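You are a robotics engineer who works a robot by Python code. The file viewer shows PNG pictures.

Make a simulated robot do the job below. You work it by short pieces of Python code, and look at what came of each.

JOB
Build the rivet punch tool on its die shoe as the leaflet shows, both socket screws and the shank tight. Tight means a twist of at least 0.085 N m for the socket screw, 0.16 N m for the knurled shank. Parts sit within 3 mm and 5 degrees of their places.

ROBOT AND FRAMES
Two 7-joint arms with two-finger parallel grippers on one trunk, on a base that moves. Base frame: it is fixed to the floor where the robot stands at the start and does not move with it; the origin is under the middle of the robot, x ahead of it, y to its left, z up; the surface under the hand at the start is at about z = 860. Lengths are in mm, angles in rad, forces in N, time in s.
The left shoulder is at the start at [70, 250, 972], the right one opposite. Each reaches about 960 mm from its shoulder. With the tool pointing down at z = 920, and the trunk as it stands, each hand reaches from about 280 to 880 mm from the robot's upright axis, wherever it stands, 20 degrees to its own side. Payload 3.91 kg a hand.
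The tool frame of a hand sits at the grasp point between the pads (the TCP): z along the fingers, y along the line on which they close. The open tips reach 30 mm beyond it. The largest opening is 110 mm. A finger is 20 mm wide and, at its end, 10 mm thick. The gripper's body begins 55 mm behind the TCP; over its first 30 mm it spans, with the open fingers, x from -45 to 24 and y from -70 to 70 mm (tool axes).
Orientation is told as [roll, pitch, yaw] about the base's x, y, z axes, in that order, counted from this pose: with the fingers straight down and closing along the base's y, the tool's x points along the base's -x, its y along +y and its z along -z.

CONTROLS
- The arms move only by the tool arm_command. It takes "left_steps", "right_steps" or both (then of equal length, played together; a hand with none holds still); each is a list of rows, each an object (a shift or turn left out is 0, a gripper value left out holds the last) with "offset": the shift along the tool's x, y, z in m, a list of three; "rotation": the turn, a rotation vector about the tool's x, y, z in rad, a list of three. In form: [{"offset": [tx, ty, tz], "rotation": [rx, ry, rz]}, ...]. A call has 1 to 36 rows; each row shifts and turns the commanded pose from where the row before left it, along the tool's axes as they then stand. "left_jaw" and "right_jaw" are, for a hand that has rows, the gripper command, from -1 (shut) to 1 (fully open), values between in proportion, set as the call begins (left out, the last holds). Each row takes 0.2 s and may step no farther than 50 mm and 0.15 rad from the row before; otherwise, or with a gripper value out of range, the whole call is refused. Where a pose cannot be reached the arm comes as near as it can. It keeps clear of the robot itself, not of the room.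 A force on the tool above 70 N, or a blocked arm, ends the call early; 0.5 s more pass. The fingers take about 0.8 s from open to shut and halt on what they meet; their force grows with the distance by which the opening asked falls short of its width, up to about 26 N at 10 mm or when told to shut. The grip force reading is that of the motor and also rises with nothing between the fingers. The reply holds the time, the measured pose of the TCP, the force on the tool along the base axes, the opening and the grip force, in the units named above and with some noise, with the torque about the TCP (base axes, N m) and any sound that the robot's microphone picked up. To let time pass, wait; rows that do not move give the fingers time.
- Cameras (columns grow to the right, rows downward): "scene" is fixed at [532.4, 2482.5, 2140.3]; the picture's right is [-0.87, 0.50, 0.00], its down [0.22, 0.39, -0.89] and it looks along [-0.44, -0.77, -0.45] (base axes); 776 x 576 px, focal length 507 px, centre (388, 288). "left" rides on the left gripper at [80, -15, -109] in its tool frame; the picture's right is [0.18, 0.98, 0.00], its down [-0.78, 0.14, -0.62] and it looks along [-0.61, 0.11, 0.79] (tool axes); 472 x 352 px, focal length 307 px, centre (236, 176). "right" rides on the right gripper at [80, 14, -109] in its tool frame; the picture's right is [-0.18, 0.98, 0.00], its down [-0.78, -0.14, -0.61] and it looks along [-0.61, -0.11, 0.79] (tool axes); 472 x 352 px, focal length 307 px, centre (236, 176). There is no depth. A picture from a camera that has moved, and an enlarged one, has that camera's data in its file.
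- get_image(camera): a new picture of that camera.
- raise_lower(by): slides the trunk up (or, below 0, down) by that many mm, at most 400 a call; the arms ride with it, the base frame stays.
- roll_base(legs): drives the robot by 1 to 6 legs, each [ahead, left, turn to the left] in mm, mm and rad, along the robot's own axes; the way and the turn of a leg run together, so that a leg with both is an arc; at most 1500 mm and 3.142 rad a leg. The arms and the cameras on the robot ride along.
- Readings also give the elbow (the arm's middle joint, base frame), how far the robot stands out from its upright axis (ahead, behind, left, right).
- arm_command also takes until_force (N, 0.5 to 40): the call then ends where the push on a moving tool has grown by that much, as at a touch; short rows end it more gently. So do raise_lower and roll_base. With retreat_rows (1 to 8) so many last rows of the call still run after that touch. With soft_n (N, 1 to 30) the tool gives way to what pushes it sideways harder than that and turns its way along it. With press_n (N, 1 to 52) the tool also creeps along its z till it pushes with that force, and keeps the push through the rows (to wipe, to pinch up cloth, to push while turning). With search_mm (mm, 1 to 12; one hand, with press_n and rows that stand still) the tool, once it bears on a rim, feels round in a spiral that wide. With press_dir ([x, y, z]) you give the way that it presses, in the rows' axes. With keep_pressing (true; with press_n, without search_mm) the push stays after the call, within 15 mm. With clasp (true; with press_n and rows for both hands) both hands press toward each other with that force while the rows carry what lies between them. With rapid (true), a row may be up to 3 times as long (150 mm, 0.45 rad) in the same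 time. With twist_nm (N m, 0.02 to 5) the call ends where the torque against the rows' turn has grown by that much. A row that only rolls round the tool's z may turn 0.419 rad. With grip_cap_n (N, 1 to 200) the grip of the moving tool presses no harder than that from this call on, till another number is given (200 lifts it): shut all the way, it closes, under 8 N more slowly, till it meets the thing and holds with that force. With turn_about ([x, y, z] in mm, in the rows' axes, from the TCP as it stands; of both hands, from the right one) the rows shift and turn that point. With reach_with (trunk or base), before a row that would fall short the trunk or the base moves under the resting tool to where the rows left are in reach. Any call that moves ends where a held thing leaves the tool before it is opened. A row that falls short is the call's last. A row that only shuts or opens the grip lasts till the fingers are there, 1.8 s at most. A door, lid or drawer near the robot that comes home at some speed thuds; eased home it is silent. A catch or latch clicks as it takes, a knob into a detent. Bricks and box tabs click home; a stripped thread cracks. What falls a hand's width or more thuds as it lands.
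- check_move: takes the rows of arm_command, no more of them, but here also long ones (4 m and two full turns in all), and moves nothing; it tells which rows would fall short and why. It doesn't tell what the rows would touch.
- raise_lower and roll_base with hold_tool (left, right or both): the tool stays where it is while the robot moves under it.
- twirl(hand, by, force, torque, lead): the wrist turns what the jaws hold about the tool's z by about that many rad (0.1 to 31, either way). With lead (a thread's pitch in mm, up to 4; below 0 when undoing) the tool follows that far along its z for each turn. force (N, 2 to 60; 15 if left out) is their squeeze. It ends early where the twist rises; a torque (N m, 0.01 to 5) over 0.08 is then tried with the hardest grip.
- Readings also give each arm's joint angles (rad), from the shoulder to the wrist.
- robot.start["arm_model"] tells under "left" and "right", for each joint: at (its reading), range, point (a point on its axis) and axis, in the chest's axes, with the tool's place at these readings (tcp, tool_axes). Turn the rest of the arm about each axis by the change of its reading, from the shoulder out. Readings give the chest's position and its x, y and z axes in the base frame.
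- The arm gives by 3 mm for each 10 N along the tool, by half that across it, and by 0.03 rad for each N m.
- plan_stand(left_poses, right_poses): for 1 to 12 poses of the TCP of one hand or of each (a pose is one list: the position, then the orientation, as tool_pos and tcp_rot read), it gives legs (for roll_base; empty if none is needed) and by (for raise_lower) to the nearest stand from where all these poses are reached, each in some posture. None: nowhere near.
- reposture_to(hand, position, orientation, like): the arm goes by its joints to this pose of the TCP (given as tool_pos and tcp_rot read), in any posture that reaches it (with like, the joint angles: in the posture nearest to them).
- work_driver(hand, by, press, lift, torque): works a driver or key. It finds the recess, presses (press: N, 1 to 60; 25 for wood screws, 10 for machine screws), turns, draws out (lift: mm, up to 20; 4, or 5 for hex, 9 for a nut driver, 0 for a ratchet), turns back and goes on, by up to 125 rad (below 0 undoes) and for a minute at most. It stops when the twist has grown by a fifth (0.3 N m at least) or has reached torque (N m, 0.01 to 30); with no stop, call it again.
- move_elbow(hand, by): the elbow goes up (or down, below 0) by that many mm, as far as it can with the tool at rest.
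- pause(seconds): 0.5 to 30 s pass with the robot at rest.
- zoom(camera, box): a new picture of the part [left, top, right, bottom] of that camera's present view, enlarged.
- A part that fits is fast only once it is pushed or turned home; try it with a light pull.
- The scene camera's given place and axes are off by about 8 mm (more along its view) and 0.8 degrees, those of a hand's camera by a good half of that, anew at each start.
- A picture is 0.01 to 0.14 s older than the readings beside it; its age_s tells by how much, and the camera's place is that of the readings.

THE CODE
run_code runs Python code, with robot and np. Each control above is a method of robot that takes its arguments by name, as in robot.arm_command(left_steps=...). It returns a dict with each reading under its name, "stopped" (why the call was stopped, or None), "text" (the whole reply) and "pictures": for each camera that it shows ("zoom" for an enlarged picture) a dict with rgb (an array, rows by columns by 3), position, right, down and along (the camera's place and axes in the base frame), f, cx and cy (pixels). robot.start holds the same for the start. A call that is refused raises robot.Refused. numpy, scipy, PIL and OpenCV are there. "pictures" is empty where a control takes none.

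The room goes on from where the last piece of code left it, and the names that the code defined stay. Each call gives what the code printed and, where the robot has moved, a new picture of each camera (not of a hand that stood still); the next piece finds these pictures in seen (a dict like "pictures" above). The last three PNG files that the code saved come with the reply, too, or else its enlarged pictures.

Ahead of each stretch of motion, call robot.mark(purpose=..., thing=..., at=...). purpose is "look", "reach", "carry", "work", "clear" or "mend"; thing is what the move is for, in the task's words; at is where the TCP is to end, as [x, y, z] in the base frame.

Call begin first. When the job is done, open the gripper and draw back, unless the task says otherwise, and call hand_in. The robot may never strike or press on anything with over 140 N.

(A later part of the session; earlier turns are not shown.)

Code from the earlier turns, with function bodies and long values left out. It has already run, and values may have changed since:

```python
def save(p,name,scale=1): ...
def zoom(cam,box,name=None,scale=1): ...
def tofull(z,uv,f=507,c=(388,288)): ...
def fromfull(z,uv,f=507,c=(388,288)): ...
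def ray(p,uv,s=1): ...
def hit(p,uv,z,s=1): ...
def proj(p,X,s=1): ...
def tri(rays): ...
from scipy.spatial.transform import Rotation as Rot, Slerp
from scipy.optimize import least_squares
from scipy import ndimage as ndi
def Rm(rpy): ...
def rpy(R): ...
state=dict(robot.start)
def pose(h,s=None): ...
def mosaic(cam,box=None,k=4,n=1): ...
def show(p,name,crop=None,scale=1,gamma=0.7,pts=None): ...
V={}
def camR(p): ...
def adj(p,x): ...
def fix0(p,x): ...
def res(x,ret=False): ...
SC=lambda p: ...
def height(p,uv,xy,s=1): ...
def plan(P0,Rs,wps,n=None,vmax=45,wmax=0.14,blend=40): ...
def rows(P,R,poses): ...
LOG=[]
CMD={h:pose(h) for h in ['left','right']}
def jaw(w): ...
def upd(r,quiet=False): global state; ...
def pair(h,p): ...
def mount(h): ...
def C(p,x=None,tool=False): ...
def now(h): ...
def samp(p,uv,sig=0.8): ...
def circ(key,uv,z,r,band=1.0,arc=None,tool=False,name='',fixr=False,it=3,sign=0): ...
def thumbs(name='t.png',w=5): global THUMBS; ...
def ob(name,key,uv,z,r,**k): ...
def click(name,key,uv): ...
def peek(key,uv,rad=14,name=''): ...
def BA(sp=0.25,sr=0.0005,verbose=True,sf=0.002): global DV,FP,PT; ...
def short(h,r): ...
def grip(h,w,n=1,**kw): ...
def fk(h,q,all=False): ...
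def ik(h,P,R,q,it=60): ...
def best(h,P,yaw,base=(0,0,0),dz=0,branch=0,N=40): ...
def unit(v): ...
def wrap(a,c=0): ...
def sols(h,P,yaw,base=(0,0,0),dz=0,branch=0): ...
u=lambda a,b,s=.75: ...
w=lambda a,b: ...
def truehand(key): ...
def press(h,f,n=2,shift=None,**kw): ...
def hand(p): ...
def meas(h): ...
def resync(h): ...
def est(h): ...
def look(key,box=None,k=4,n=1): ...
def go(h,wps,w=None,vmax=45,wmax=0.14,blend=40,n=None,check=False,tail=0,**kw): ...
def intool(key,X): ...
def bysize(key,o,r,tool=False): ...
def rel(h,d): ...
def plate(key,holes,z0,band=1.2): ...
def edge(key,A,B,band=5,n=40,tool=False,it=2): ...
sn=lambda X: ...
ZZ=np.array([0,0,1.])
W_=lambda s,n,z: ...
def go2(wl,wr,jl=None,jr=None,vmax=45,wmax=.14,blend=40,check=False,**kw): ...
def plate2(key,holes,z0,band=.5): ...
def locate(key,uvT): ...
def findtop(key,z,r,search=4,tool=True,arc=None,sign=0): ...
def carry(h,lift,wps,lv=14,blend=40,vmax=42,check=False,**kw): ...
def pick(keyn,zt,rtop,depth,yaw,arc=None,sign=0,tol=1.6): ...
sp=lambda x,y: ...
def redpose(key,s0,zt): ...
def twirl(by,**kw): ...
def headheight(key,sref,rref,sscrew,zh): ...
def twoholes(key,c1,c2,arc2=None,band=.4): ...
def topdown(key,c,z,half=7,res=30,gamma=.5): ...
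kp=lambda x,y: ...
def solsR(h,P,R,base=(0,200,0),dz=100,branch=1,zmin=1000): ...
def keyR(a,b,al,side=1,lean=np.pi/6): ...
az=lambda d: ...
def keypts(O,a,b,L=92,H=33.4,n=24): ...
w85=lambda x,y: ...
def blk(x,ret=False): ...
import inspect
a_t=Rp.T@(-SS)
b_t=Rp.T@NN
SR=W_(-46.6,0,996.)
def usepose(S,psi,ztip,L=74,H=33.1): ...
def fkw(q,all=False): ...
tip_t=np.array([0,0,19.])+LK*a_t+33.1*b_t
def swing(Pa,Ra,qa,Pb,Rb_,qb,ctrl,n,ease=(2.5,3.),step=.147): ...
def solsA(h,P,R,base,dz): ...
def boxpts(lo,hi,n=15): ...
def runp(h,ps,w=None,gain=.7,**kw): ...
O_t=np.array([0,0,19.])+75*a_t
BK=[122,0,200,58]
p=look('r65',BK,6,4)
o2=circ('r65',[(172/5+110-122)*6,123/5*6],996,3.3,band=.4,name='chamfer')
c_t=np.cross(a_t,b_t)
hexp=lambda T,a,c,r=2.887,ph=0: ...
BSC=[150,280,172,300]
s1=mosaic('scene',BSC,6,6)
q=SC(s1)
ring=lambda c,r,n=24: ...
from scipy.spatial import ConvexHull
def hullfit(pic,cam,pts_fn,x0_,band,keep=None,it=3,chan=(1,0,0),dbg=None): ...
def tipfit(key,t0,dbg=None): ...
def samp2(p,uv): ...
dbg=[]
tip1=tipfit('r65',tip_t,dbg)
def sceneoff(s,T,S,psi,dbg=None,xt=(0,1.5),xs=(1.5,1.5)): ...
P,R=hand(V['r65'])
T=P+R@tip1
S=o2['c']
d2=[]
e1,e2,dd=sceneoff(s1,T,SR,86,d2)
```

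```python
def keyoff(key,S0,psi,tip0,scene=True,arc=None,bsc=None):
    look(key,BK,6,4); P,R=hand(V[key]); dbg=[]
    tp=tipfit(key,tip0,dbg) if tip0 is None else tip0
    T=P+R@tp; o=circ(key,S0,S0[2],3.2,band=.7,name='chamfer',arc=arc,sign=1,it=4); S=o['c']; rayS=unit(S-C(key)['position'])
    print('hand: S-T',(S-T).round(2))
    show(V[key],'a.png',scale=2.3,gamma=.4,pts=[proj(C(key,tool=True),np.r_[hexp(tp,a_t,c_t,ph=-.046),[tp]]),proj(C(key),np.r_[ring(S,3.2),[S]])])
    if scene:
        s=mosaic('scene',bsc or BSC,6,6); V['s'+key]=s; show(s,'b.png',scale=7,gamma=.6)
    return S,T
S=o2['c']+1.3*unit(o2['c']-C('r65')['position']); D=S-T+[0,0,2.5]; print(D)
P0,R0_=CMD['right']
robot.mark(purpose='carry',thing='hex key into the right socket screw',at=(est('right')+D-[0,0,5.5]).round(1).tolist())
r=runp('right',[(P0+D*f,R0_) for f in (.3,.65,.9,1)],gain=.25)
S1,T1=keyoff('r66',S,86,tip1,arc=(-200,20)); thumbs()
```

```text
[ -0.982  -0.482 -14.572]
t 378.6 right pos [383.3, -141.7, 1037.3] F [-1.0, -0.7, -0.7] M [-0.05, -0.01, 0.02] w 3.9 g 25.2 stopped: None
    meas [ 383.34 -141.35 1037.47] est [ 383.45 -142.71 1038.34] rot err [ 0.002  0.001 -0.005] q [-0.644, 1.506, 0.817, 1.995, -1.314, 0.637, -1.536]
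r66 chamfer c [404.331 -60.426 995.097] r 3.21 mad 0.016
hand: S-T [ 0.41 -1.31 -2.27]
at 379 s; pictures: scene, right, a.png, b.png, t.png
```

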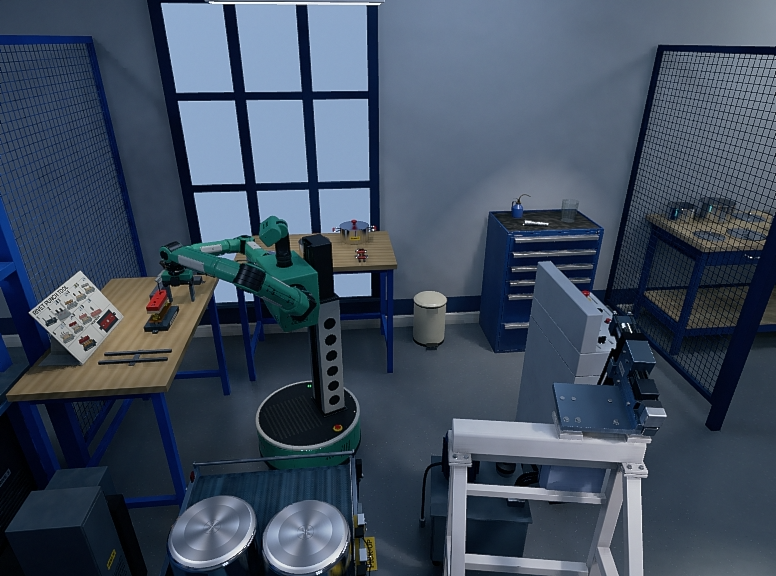

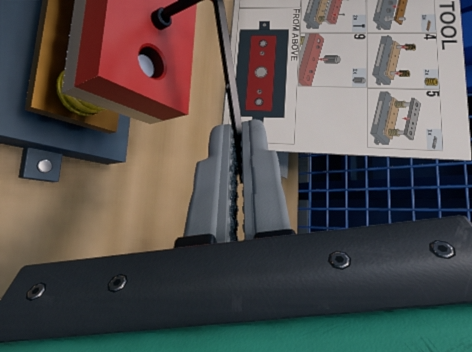

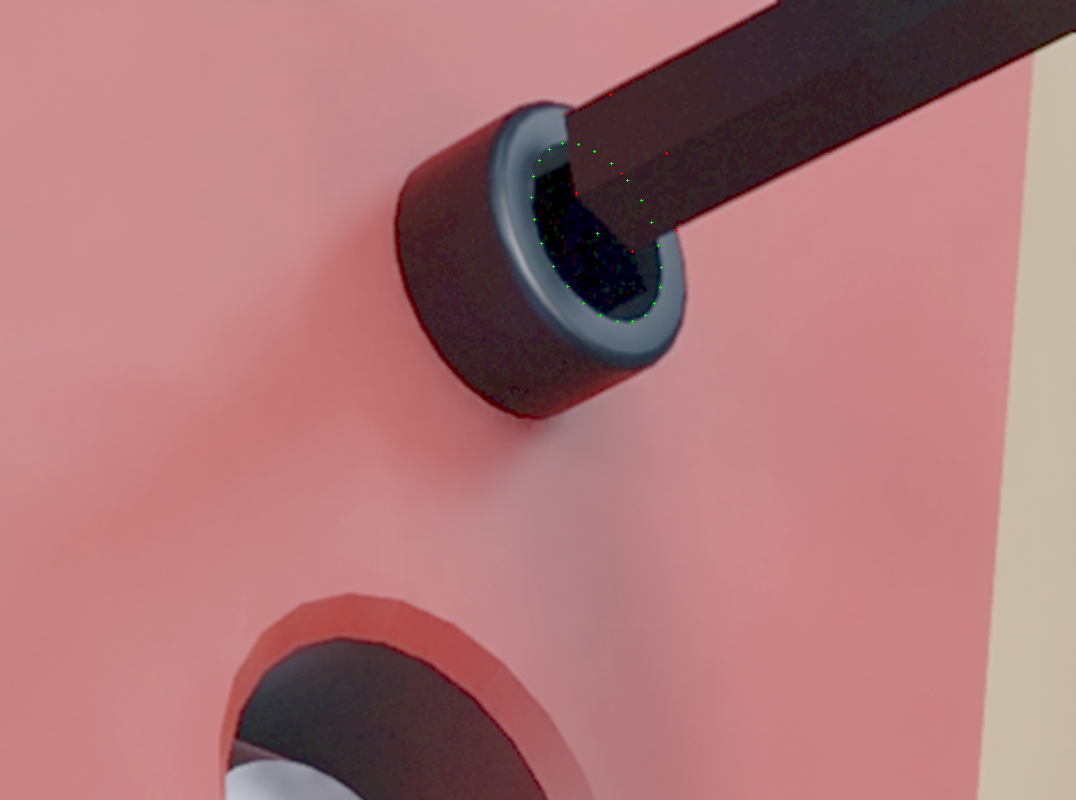

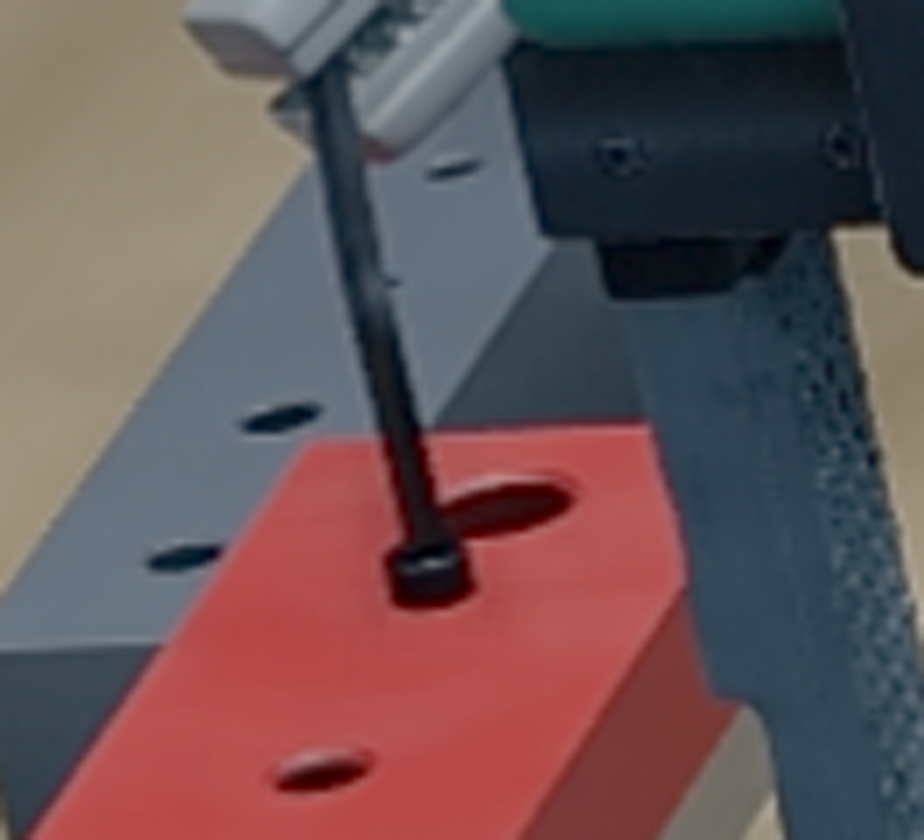

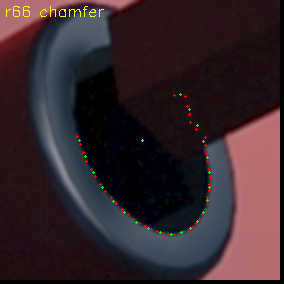

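```python
def shaftlat(s,T,S,psi,z=(5,14),dbg=None):
    q=SC(s); d=unit(S-q['position']); e1=unit(np.cross(d,ZZ)); up=unit(proj(q,S+ZZ)-proj(q,S))
    fT=lambda x:np.r_[hexp(T+x[0]*e1+[0,0,z[0]],az(psi),az(psi+90)),hexp(T+x[0]*e1+[0,0,z[1]],az(psi),az(psi+90))]
    a=hullfit(s,q,fT,[0,0],2.5,keep=lambda c_,nn,uv:abs(nn@up)<.1,dbg=dbg,it=4); print('shaft',a); return T@e1+a[0][0],e1
d2=[]; kl,e1=shaftlat(V['sr66'],T1,SR,86,dbg=d2)
SRe1=SR@e1+1.582
print('scene S-T e1',SRe1-kl,'hand',(S1-T1)@e1)
kl0,_=shaftlat(s1,T,SR,86,z=(4,16)); print('earlier',SRe1-kl0)
# the screw's own sides only
q=SC(s1); up=unit(proj(q,SR+ZZ)-proj(q,SR))
for s in (s1,V['sr66']):
    fS=lambda x:np.r_[ring(SR+x[0]*e1+1.3*e2-[0,0,.3],4.95),ring(SR+x[0]*e1+1.3*e2-[0,0,5.9],4.95)]
    print(hullfit(s,q,fS,[1.5,0],2.5,keep=lambda c_,nn,uv:abs(nn@up)<.2,it=4))
```

```text
shaft (array([ 0.404, -0.213]), np.float64(0.089), 14)
scene S-T e1 -0.2693149128740515 hand -0.4744183141769295
shaft (array([ 0.13 , -0.109]), np.float64(0.07), 18)
earlier 1.0727275159811143
(array([ 1.559, -0.271]), np.float64(0.03), 8)
(array([ 1.562, -0.276]), np.float64(0.042), 8)
at 379 s; pictures: none, as the robot has not moved
```

```python
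P0,R0_=CMD['right']; D=np.array([.25,-1.35,-1.0])
r=runp('right',[(P0+D,R0_)],gain=.25)
S1,T1=keyoff('r67',S1,86,tip1,arc=(-260,-80)); thumbs()
kl,e1=shaftlat(V['sr67'],T1,SR,86); print('scene S-T e1',SRe1-kl,'hand',(S1-T1)@e1)
```

```text
t 379.0 right pos [384.5, -143.8, 1036.7] F [0.8, 0.3, 0.3] M [0.03, 0.0, -0.01] w 3.9 g 26.3 stopped: None
    meas [ 383.98 -143.54 1037.02] est [ 383.77 -143.93 1037.26] rot err [ 0.003  0.002 -0.005] q [-0.644, 1.504, 0.815, 1.988, -1.306, 0.637, -1.548]
r67 chamfer c [404.601 -60.515 995.097] r 3.22 mad 0.001
hand: S-T [ 0.37 -0.22 -1.26]
shaft (array([ 0.8  , -0.207]), np.float64(0.087), 13)
scene S-T e1 -0.2967255377357674 hand -0.37977245231936535
at 379 s; pictures: scene, a.png, b.png, t.png
```

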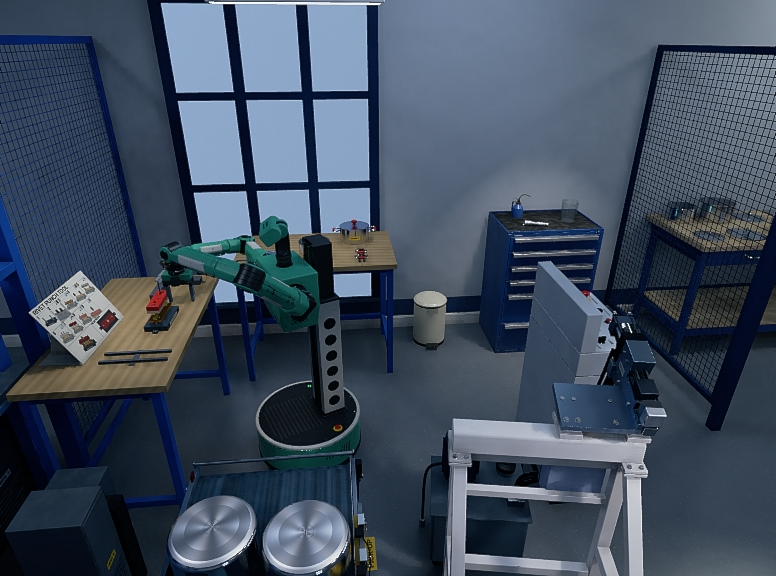

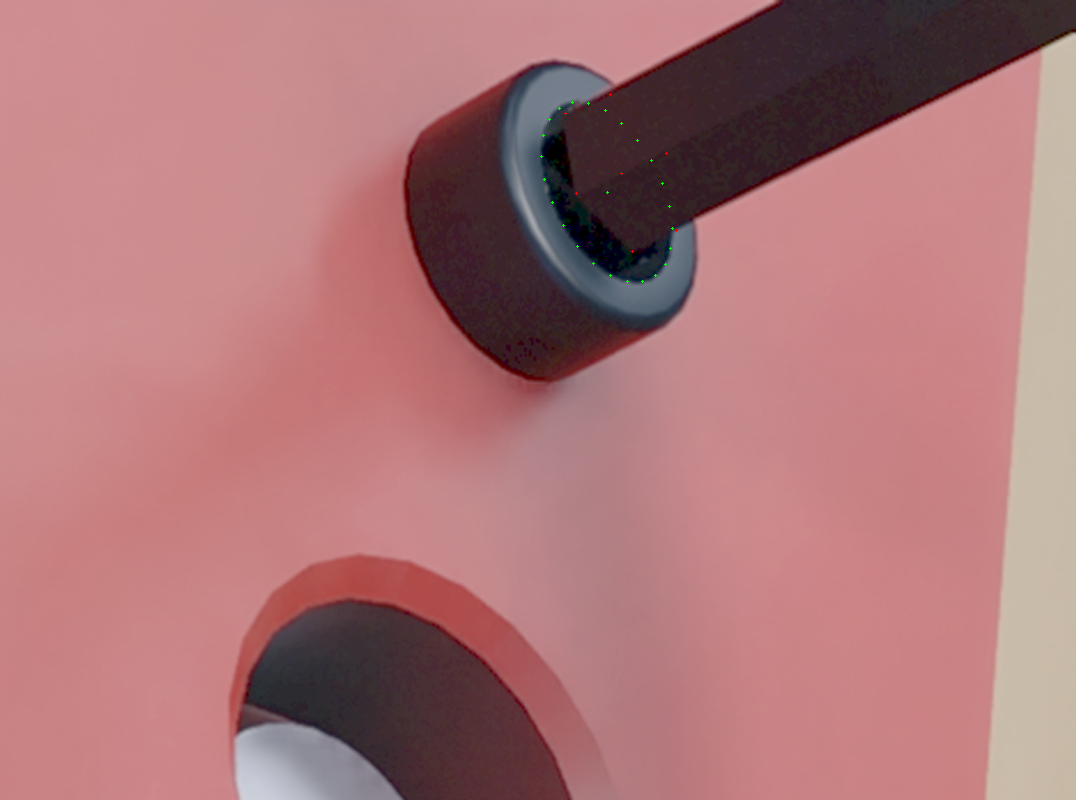

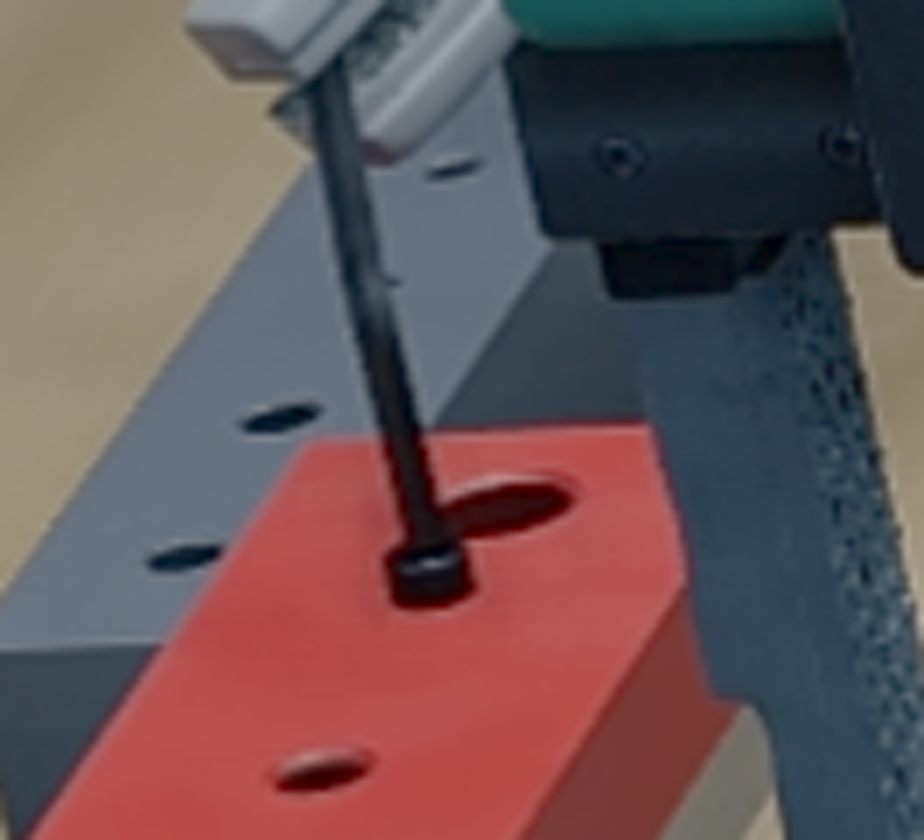

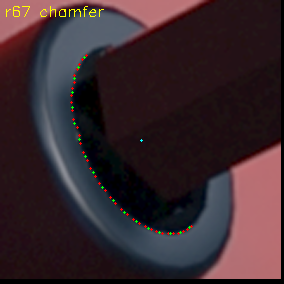

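```python
P0,R0_=CMD['right']
r=runp('right',[(P0+[.33,-.3,-z],R0_) for z in (.7,1.5,2.3,3.1,3.9,4.6)],gain=.25,until_force=2.5)
S1,T1=keyoff('r68',S1,86,tip1,arc=(-250,-100)); thumbs()
```

```text
t 380.6 right pos [384.4, -146.5, 1035.6] F [-0.3, 0.2, 0.4] M [0.02, 0.04, 0.02] w 3.9 g 25.9 stopped: stopped in row 5 (right hand): the force on the tool changed by as much as was asked; the commanded pose now lies on the row's line, as far along as the tool got
    ["stopped in row 5 (right hand): the force on the tool changed by as much as was asked; the commanded pose now lies on the row's line, as far along as the tool got"]
    meas [ 383.57 -146.23 1035.17] est [ 383.57 -146.23 1035.17] rot err [0. 0. 0.] q [-0.644, 1.501, 0.808, 1.984, -1.293, 0.628, -1.56]
r68 chamfer c [404.314 -60.039 995.097] r 3.69 mad 0.042
hand: S-T [0.13 2.26 0.15]
at 381 s; pictures: scene, a.png, b.png, t.png
```

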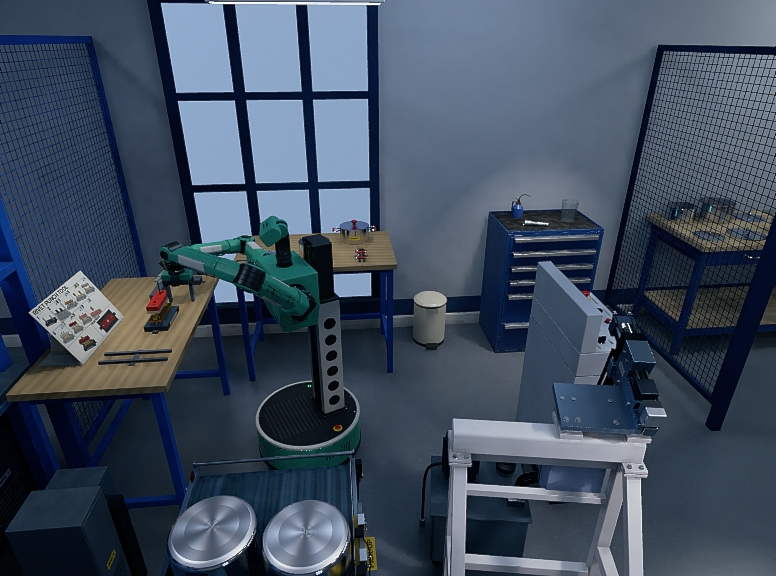

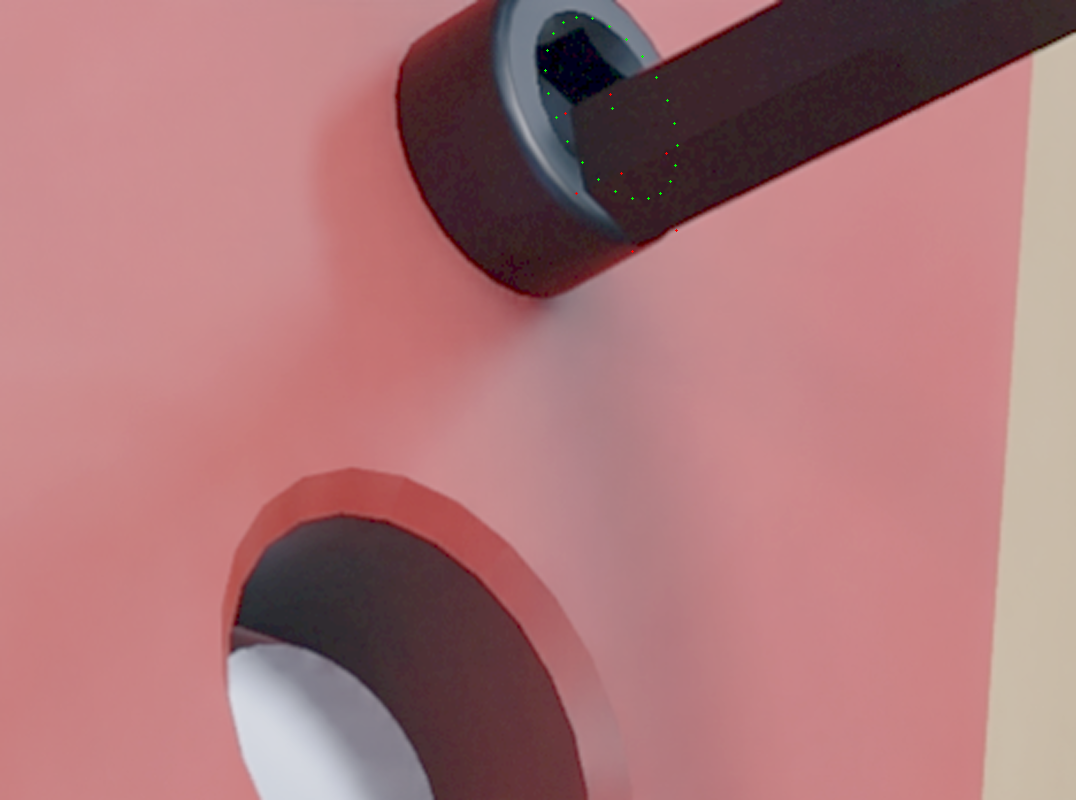

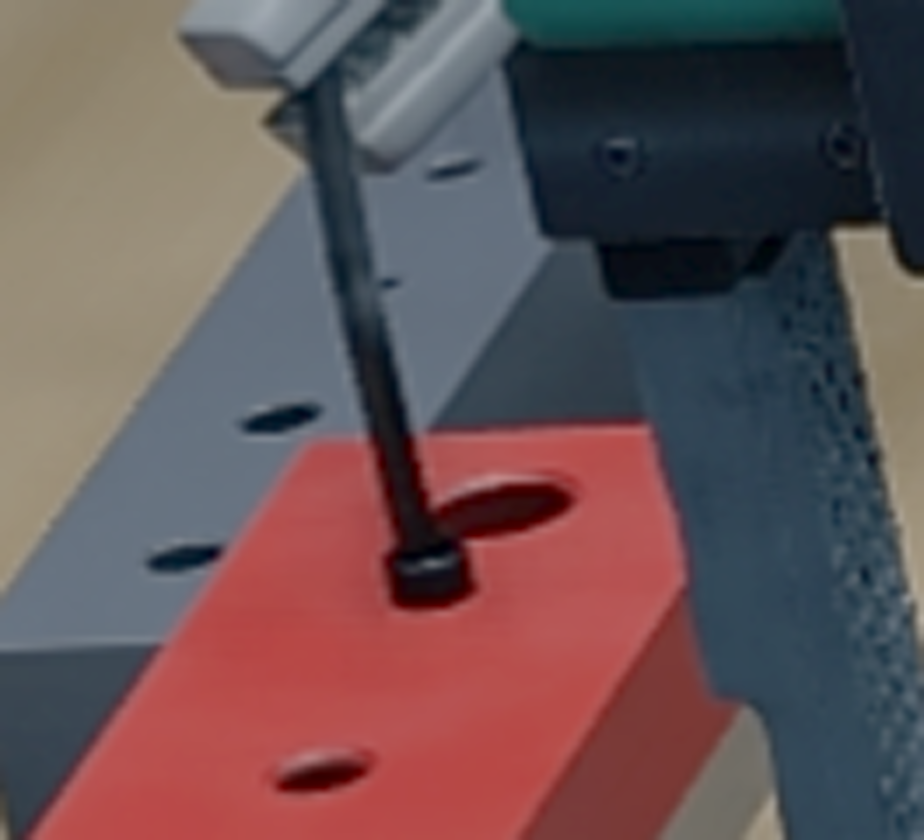

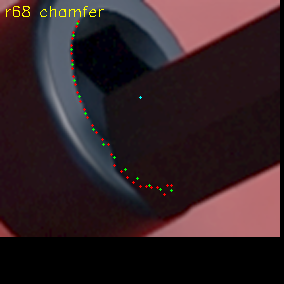

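```python
def keyoff2(key,S0,psi,tp,arc,new=True,bsc=None,Se1=None,Sref=None,band=.7):
    if new:
        look(key,BK,6,4); V['s'+key]=mosaic('scene',bsc or BSC,6,6)
    P,R=hand(V[key]); T=P+R@tp; o=circ(key,S0,S0[2],3.21,band=band,name='chamfer',arc=arc,sign=1,it=4,fixr=True); S=o['c']
    kl,e1=shaftlat(V['s'+key],T+[-.5,0,0],SR if Sref is None else Sref,psi); print('hand: S-T',(S-T).round(2),'| scene dx',round(-((Se1 or SRe1)-kl),2))
    show(V[key],'a.png',scale=2.3,gamma=.4,pts=[proj(C(key,tool=True),np.r_[hexp(tp,a_t,c_t,ph=-.046),[tp],hexp(tp-10*b_t,a_t,c_t,ph=-.046)]),proj(C(key),np.r_[ring(S,3.2),[S]])])
    return S,T
S1,T1=keyoff2('r68',S1+[-.3,.2,0],86,tip1,(30,170),new=False); thumbs()
for L in LOG[-4:]: print(L['clock'],L['right_joint angles'],L['right_tool_pos'],L['right_tcp_rot'],L.get('chest position'),[k for k in L if 'trunk' in k and print(L[k])])
print(state['text'])
```

```text
r68 chamfer c [403.825 -59.907 995.097] r 3.21 mad 0.014
shaft (array([-0.777, -0.174]), np.float64(0.074), 14)
hand: S-T [-0.36  2.39  0.15] | scene dx -0.83
[-508.0, 432.0]
377.3 [-0.634, 1.518, 0.841, 1.983, -1.3, 0.663, -1.527] [384.6, -142.3, 1053.9] [1.111, 0.262, -1.167] [-181.5, 305.2, 1072.2] []
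[-508.0, 432.0]
378.6 [-0.644, 1.506, 0.817, 1.995, -1.314, 0.637, -1.536] [383.3, -141.7, 1037.3] [1.111, 0.264, -1.167] [-181.6, 305.2, 1072.2] []
[-508.0, 432.0]
379.0 [-0.644, 1.504, 0.815, 1.988, -1.306, 0.637, -1.548] [384.5, -143.8, 1036.7] [1.111, 0.264, -1.167] [-181.5, 305.2, 1072.2] []
[-508.0, 432.0]
380.6 [-0.644, 1.501, 0.808, 1.984, -1.293, 0.628, -1.56] [384.4, -146.5, 1035.6] [1.118, 0.27, -1.166] [-181.7, 305.3, 1072.2] []
clock: 380.6
left_tool_pos: [353.5, 434.8, 1188.5]
left_tcp_rot: [0.001, 0.0, 1.155]
left_force: [-0.2, -0.6, -0.4]
left_moment: [-0.02, 0.01, -0.01]
left_width: 78.1
left_grasp_force: 0.0
left_joint angles: [2.412, 0.499, -1.943, 1.581, -0.853, 1.655, -1.012]
left_elbow: [130.0, 731.7, 1337.6]
right_tool_pos: [384.4, -146.5, 1035.6]
right_tcp_rot: [1.118, 0.27, -1.166]
right_force: [-0.3, 0.2, 0.4]
right_moment: [0.02, 0.04, 0.02]
right_width: 3.9
right_grasp_force: 25.9
right_joint angles: [-0.644, 1.501, 0.808, 1.984, -1.293, 0.628, -1.56]
right_elbow: [-113.5, -345.2, 1053.0]
right joints allow a turn about the tool's z of: [4.538, -1.396]
trunk travel left (down, up): [-508.0, 432.0]
robot x, y, heading: [-187.8, 306.5, -0.011]
stands out: [604.0, 290.0, 506.0, 720.0]
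chest position: [-181.7, 305.3, 1072.2]
chest axes: [[1.0, -0.0027, -0.0028], [0.0027, 1.0, 0.0012], [0.0028, -0.0012, 1.0]]
stopped in row 5 (right hand): the force on the tool changed by as much as was asked; the commanded pose now lies on the row's line, as far along as the tool got
at 381 s; pictures: a.png, t.png
```

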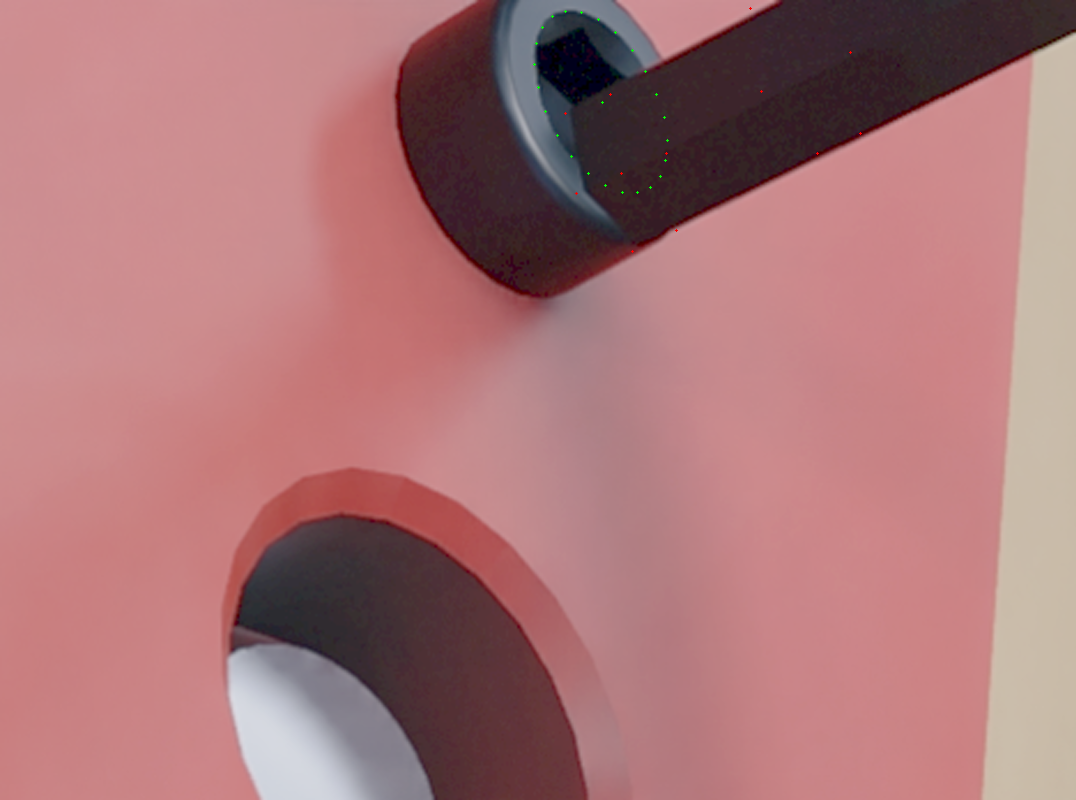

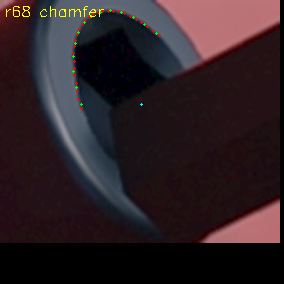

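```python
P0,R0_=CMD['right']
r=runp('right',[(P0+d,R0_) for d in ([-.4,.5,-.2],[-.6,1.0,-.5],[-.6,1.4,-.8],[-.6,1.8,-1.1])],gain=.25)
S1,T1=keyoff2('r69',S1,86,tip1,(100,230),band=1.0); thumbs()
```

```text
t 381.5 right pos [382.9, -144.4, 1034.3] F [-0.2, 1.0, 0.6] M [0.09, -0.02, -0.04] w 3.9 g 26.3 stopped: None
    meas [ 383.08 -143.01 1034.78] est [ 383.   -144.07 1034.25] rot err [-0.009 -0.003  0.001] q [-0.644, 1.499, 0.81, 1.995, -1.318, 0.63, -1.545]
r69 chamfer c [403.44  -60.521 995.097] r 3.21 mad 0.020
shaft (array([-0.297, -0.227]), np.float64(0.057), 12)
hand: S-T [-0.21 -0.03  1.75] | scene dx 0.27
at 382 s; pictures: scene, a.png, t.png
```

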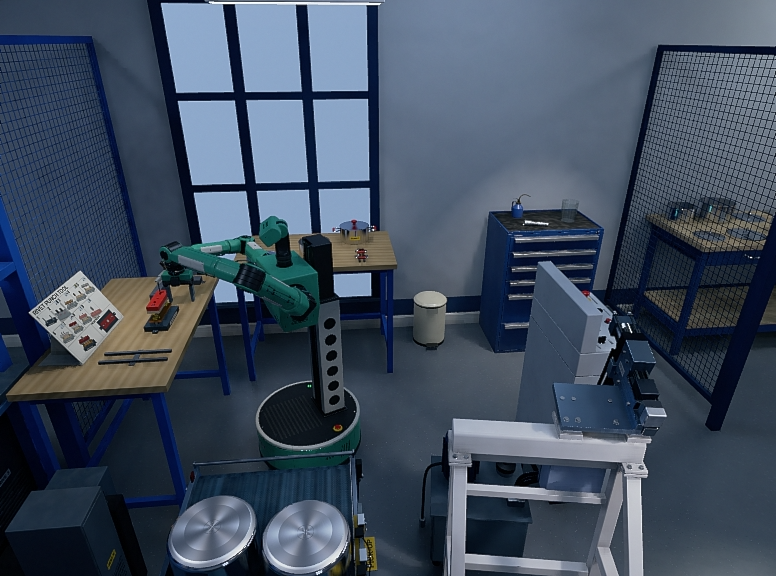

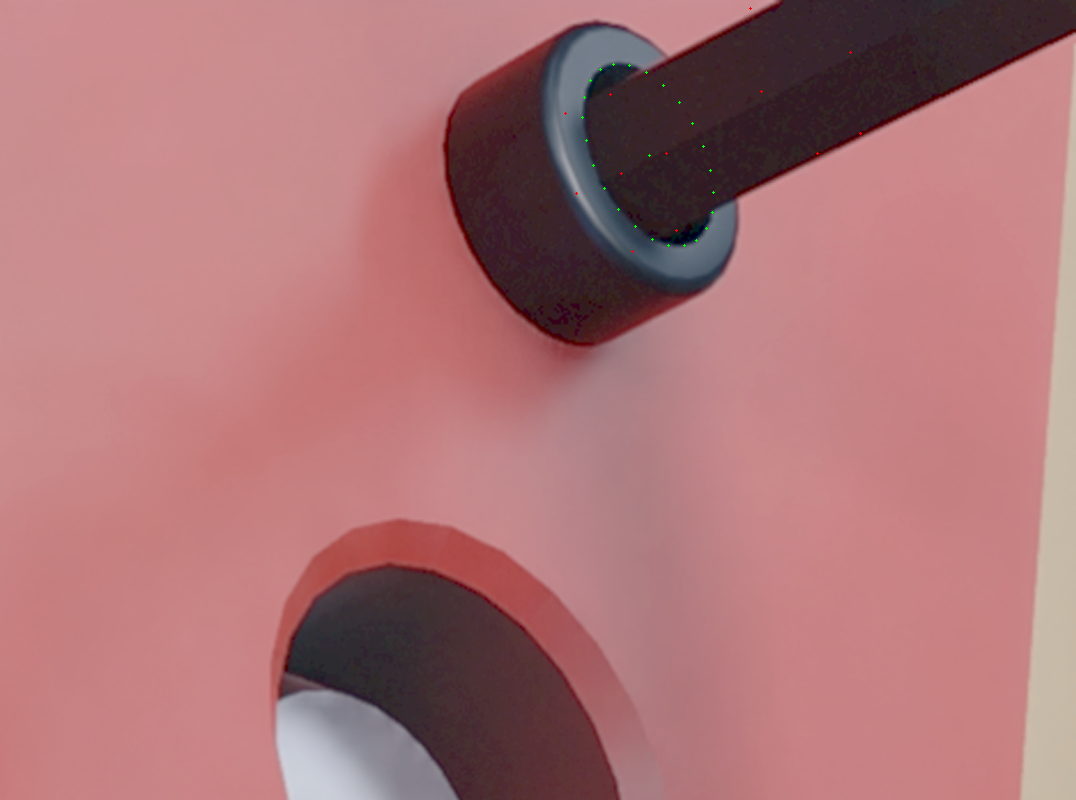

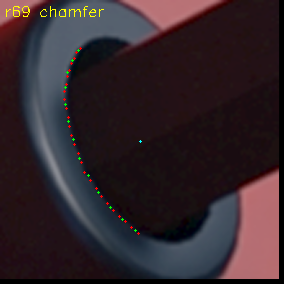

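```python
P0,R0_=CMD['right']
r=runp('right',[(P0+[0,0,-z],R0_) for z in (.6,1.2,1.8,2.4,3.0)],gain=.25,until_force=2.5)
S1,T1=keyoff2('r70',S1,86,tip1,(110,240),band=1.0); thumbs()
```

```text
t 383.2 right pos [383.2, -142.7, 1033.0] F [0.0, -1.4, -0.1] M [-0.11, -0.02, -0.08] w 3.9 g 25.8 stopped: stopped in row 5 (right hand): the force on the tool changed by as much as was asked; the commanded pose now lies on the row's line, as far along as the tool got
    ["stopped in row 5 (right hand): the force on the tool changed by as much as was asked; the commanded pose now lies on the row's line, as far along as the tool got"]
    meas [ 383.58 -142.67 1032.38] est [ 383.58 -142.67 1032.38] rot err [0. 0. 0.] q [-0.644, 1.503, 0.803, 1.993, -1.311, 0.623, -1.555]
r70 chamfer c [402.677 -59.509 995.097] r 3.21 mad 0.092
shaft (array([-0.461, -0.14 ]), np.float64(0.157), 12)
hand: S-T [-1.2  -0.41  3.83] | scene dx -0.05
at 383 s; pictures: scene, a.png, t.png
```

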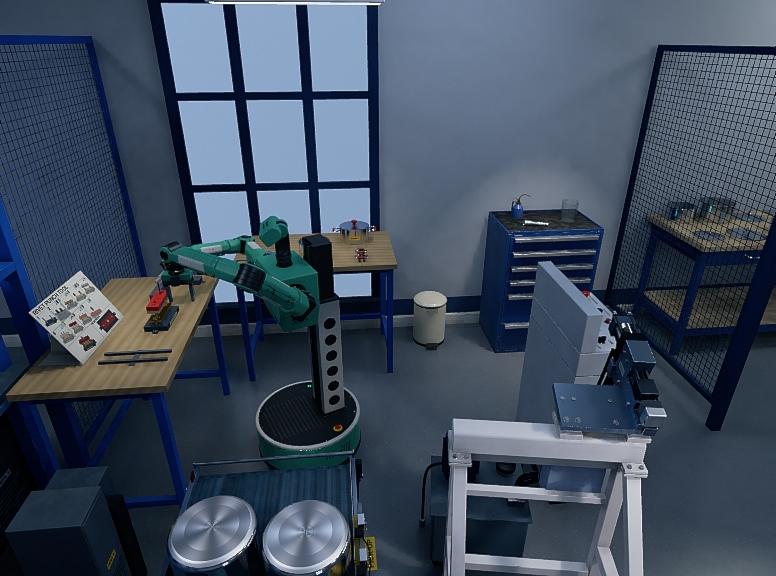

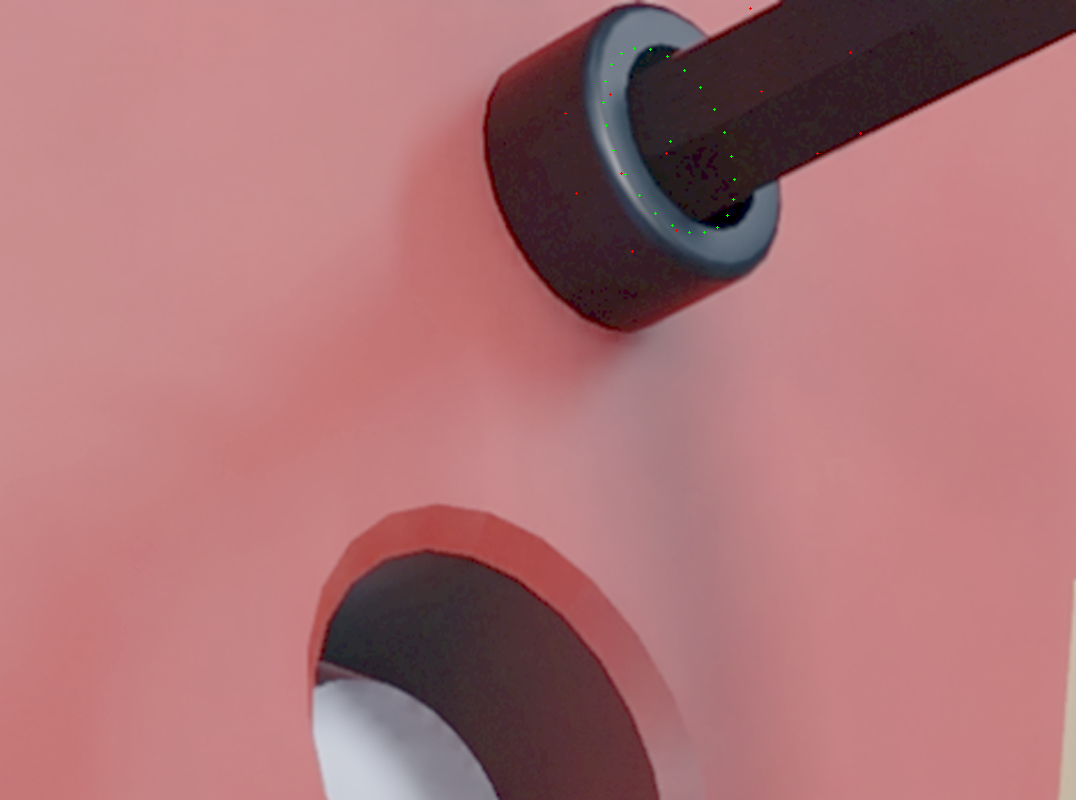

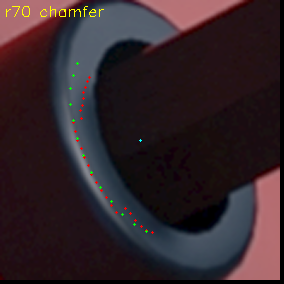

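```python
def keyturn(step,n,**kw):
    P,R=CMD['right']; rv=R.T@np.array([0,0,-step])
    r=upd(robot.arm_command(right_steps=[{'rotation':rv.tolist()}]*n+[{}]*kw.pop('tail',0),turn_about=tip1.tolist(),**kw),True); short('right',r); resync('right')
    P2,R2=CMD['right']; a=R2@a_t; F=np.array(r['right_force']); M=np.array(r['right_moment'])
    print('    turned',Rot.from_matrix(R2@R.T).as_rotvec().round(3),'psi',np.degrees(np.arctan2(a[1],a[0])).round(1),'tip',(P2+R2@tip1).round(1),'M about tip',(M-np.cross(R2@tip1/1000,F)).round(3))
    return r
P,R=CMD['right']; Tt=P+R@tip1
robot.mark(purpose='work',thing='right socket screw',at=(Tt+Rot.from_euler('z',-.2).apply(P-Tt)).round(1).tolist())
r=keyturn(.02,20,twist_nm=.15)
look('r71',[122,0,278,140],6,2); show(V['r71'],'a.png',gamma=.4,pts=[proj(C('r71',tool=True),keypts(O_t,a_t,b_t,91.4,33.1))])
```

```text
t 386.5 right pos [367.5, -137.6, 1032.7] F [0.2, 1.8, 0.7] M [0.06, 0.02, 0.02] w 3.9 g 25.7 stopped: stopped in row 12 (right hand): the torque grew by the amount asked; the commanded pose is now the measured one
    ['stopped in row 12 (right hand): the torque grew by the amount asked; the commanded pose is now the measured one']
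    turned [ 0.004  0.003 -0.201] psi 74.4 tip [403.5 -58.9 991.8] M about tip [-0.068  0.054 -0.03 ]
at 386 s; pictures: scene, right, a.png
```

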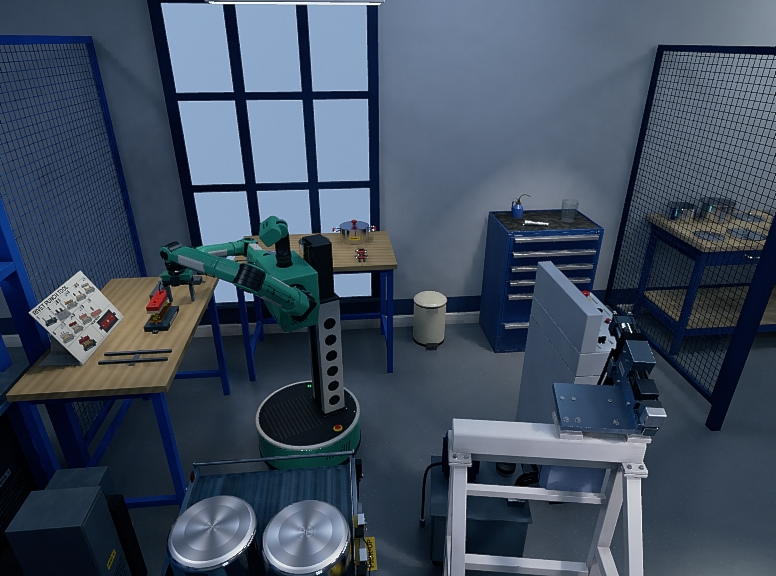

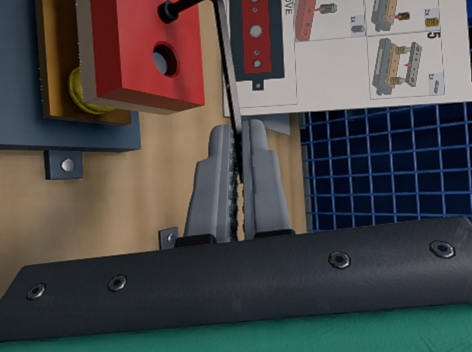

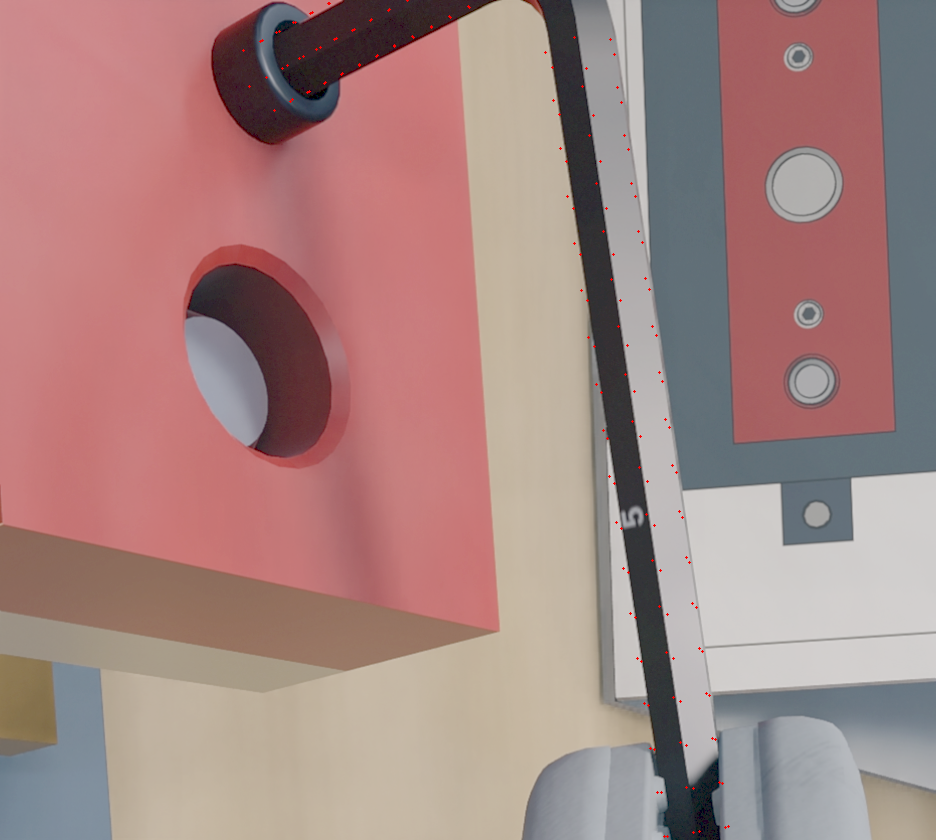

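```python
r=keyturn(.015,4,twist_nm=.25,tail=5); print(r['text'])
look('r72',[122,0,278,140],6,2); show(V['r72'],'a.png',gamma=.4,pts=[proj(C('r72',tool=True),keypts(O_t,a_t,b_t,91.4,33.1))])
```

```text
t 388.7 right pos [361.2, -133.8, 1032.2] F [1.2, -2.7, 0.1] M [-0.18, 0.03, -0.05] w 3.9 g 26.1 stopped: None
    turned [-0.004  0.001 -0.072] psi 70.3 tip [403.1 -58.1 991.6] M about tip [-0.076  0.084  0.153]
clock: 388.7
left_tool_pos: [353.6, 434.7, 1188.5]
left_tcp_rot: [0.001, 0.0, 1.155]
left_force: [0.3, 0.6, 0.0]
left_mean force: [-0.09, 0.11, -0.05]
left_moment: [0.01, 0.0, 0.02]
left_width: 78.1
left_grasp_force: 0.1
left_joint angles: [2.412, 0.501, -1.943, 1.581, -0.853, 1.655, -1.012]
left_elbow: [129.3, 730.5, 1336.7]
right_tool_pos: [361.2, -133.8, 1032.2]
right_tcp_rot: [1.11, 0.261, -1.436]
right_force: [1.2, -2.7, 0.1]
right_mean force: [1.1, -2.41, 0.31]
right_moment: [-0.18, 0.03, -0.05]
right_width: 3.9
right_grasp_force: 26.1
right_joint angles: [-0.635, 1.443, 0.834, 2.189, -1.922, 0.712, -0.873]
right_elbow: [-127.6, -341.0, 1035.5]
right joints allow a turn about the tool's z of: [4.712, -2.094]
trunk travel left (down, up): [-508.0, 432.0]
robot x, y, heading: [-187.8, 306.5, -0.011]
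stands out: [600.0, 290.0, 506.0, 725.0]
chest position: [-181.6, 304.9, 1072.2]
chest axes: [[1.0, -0.0027, -0.003], [0.0027, 1.0, 0.0016], [0.0029, -0.0016, 1.0]]
at 389 s; pictures: scene, right, a.png
```

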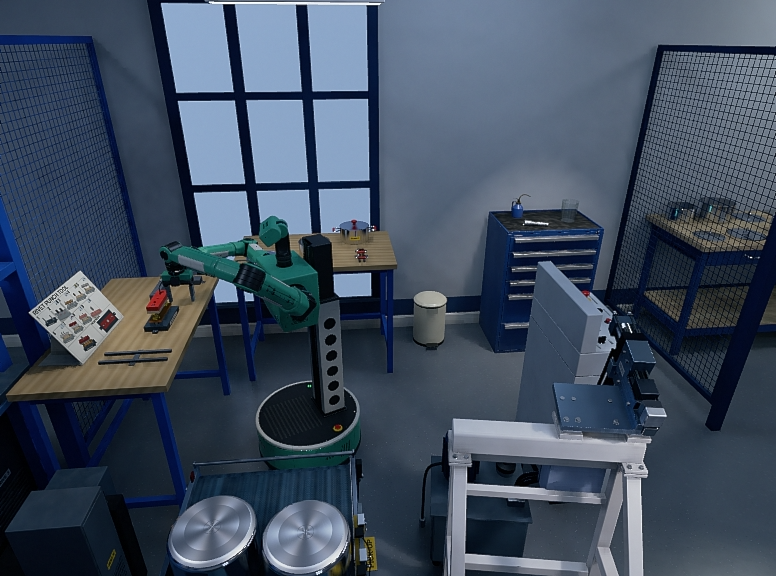

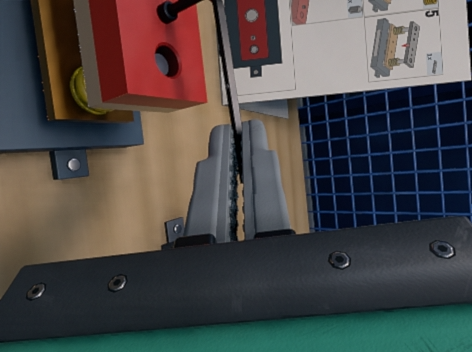

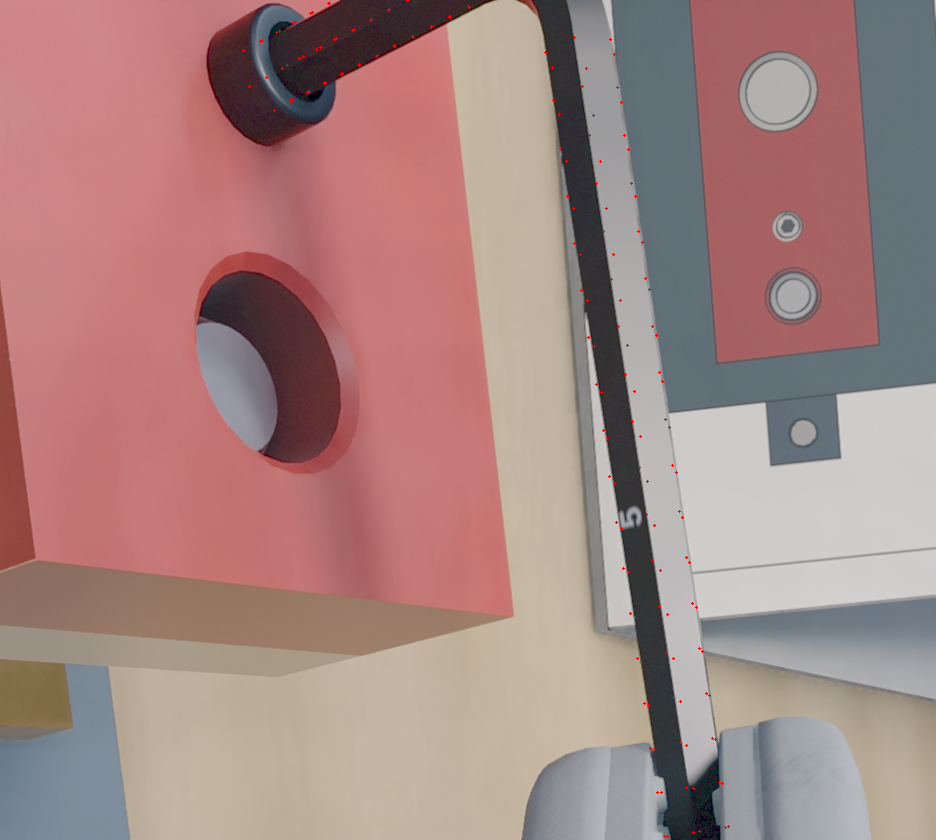

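```python
def tq(r):
    P2,R2=CMD['right']; F=np.array(r.get('right_mean force',r['right_force'])); M=np.array(r['right_moment']); print('    mean F',F,'M about tip',(M-np.cross(R2@tip1/1000,F)).round(3))
r=keyturn(.015,3,twist_nm=.25,tail=5); tq(r)
look('r73',[122,0,278,140],6,2); show(V['r73'],'a.png',gamma=.4,pts=[proj(C('r73',tool=True),keypts(O_t,a_t,b_t,91.4,33.1))])
```

```text
t 390.8 right pos [359.5, -132.4, 1032.1] F [-0.1, -2.4, -0.7] M [-0.22, 0.12, 0.1] w 3.9 g 26.1 stopped: None
    turned [-0.001  0.001 -0.039] psi 68.1 tip [403.6 -59.1 991.3] M about tip [-0.069  0.085  0.2  ]
    mean F [-0.88 -2.68 -0.91] M about tip [-0.043  0.043  0.155]
at 391 s; pictures: scene, a.png
```

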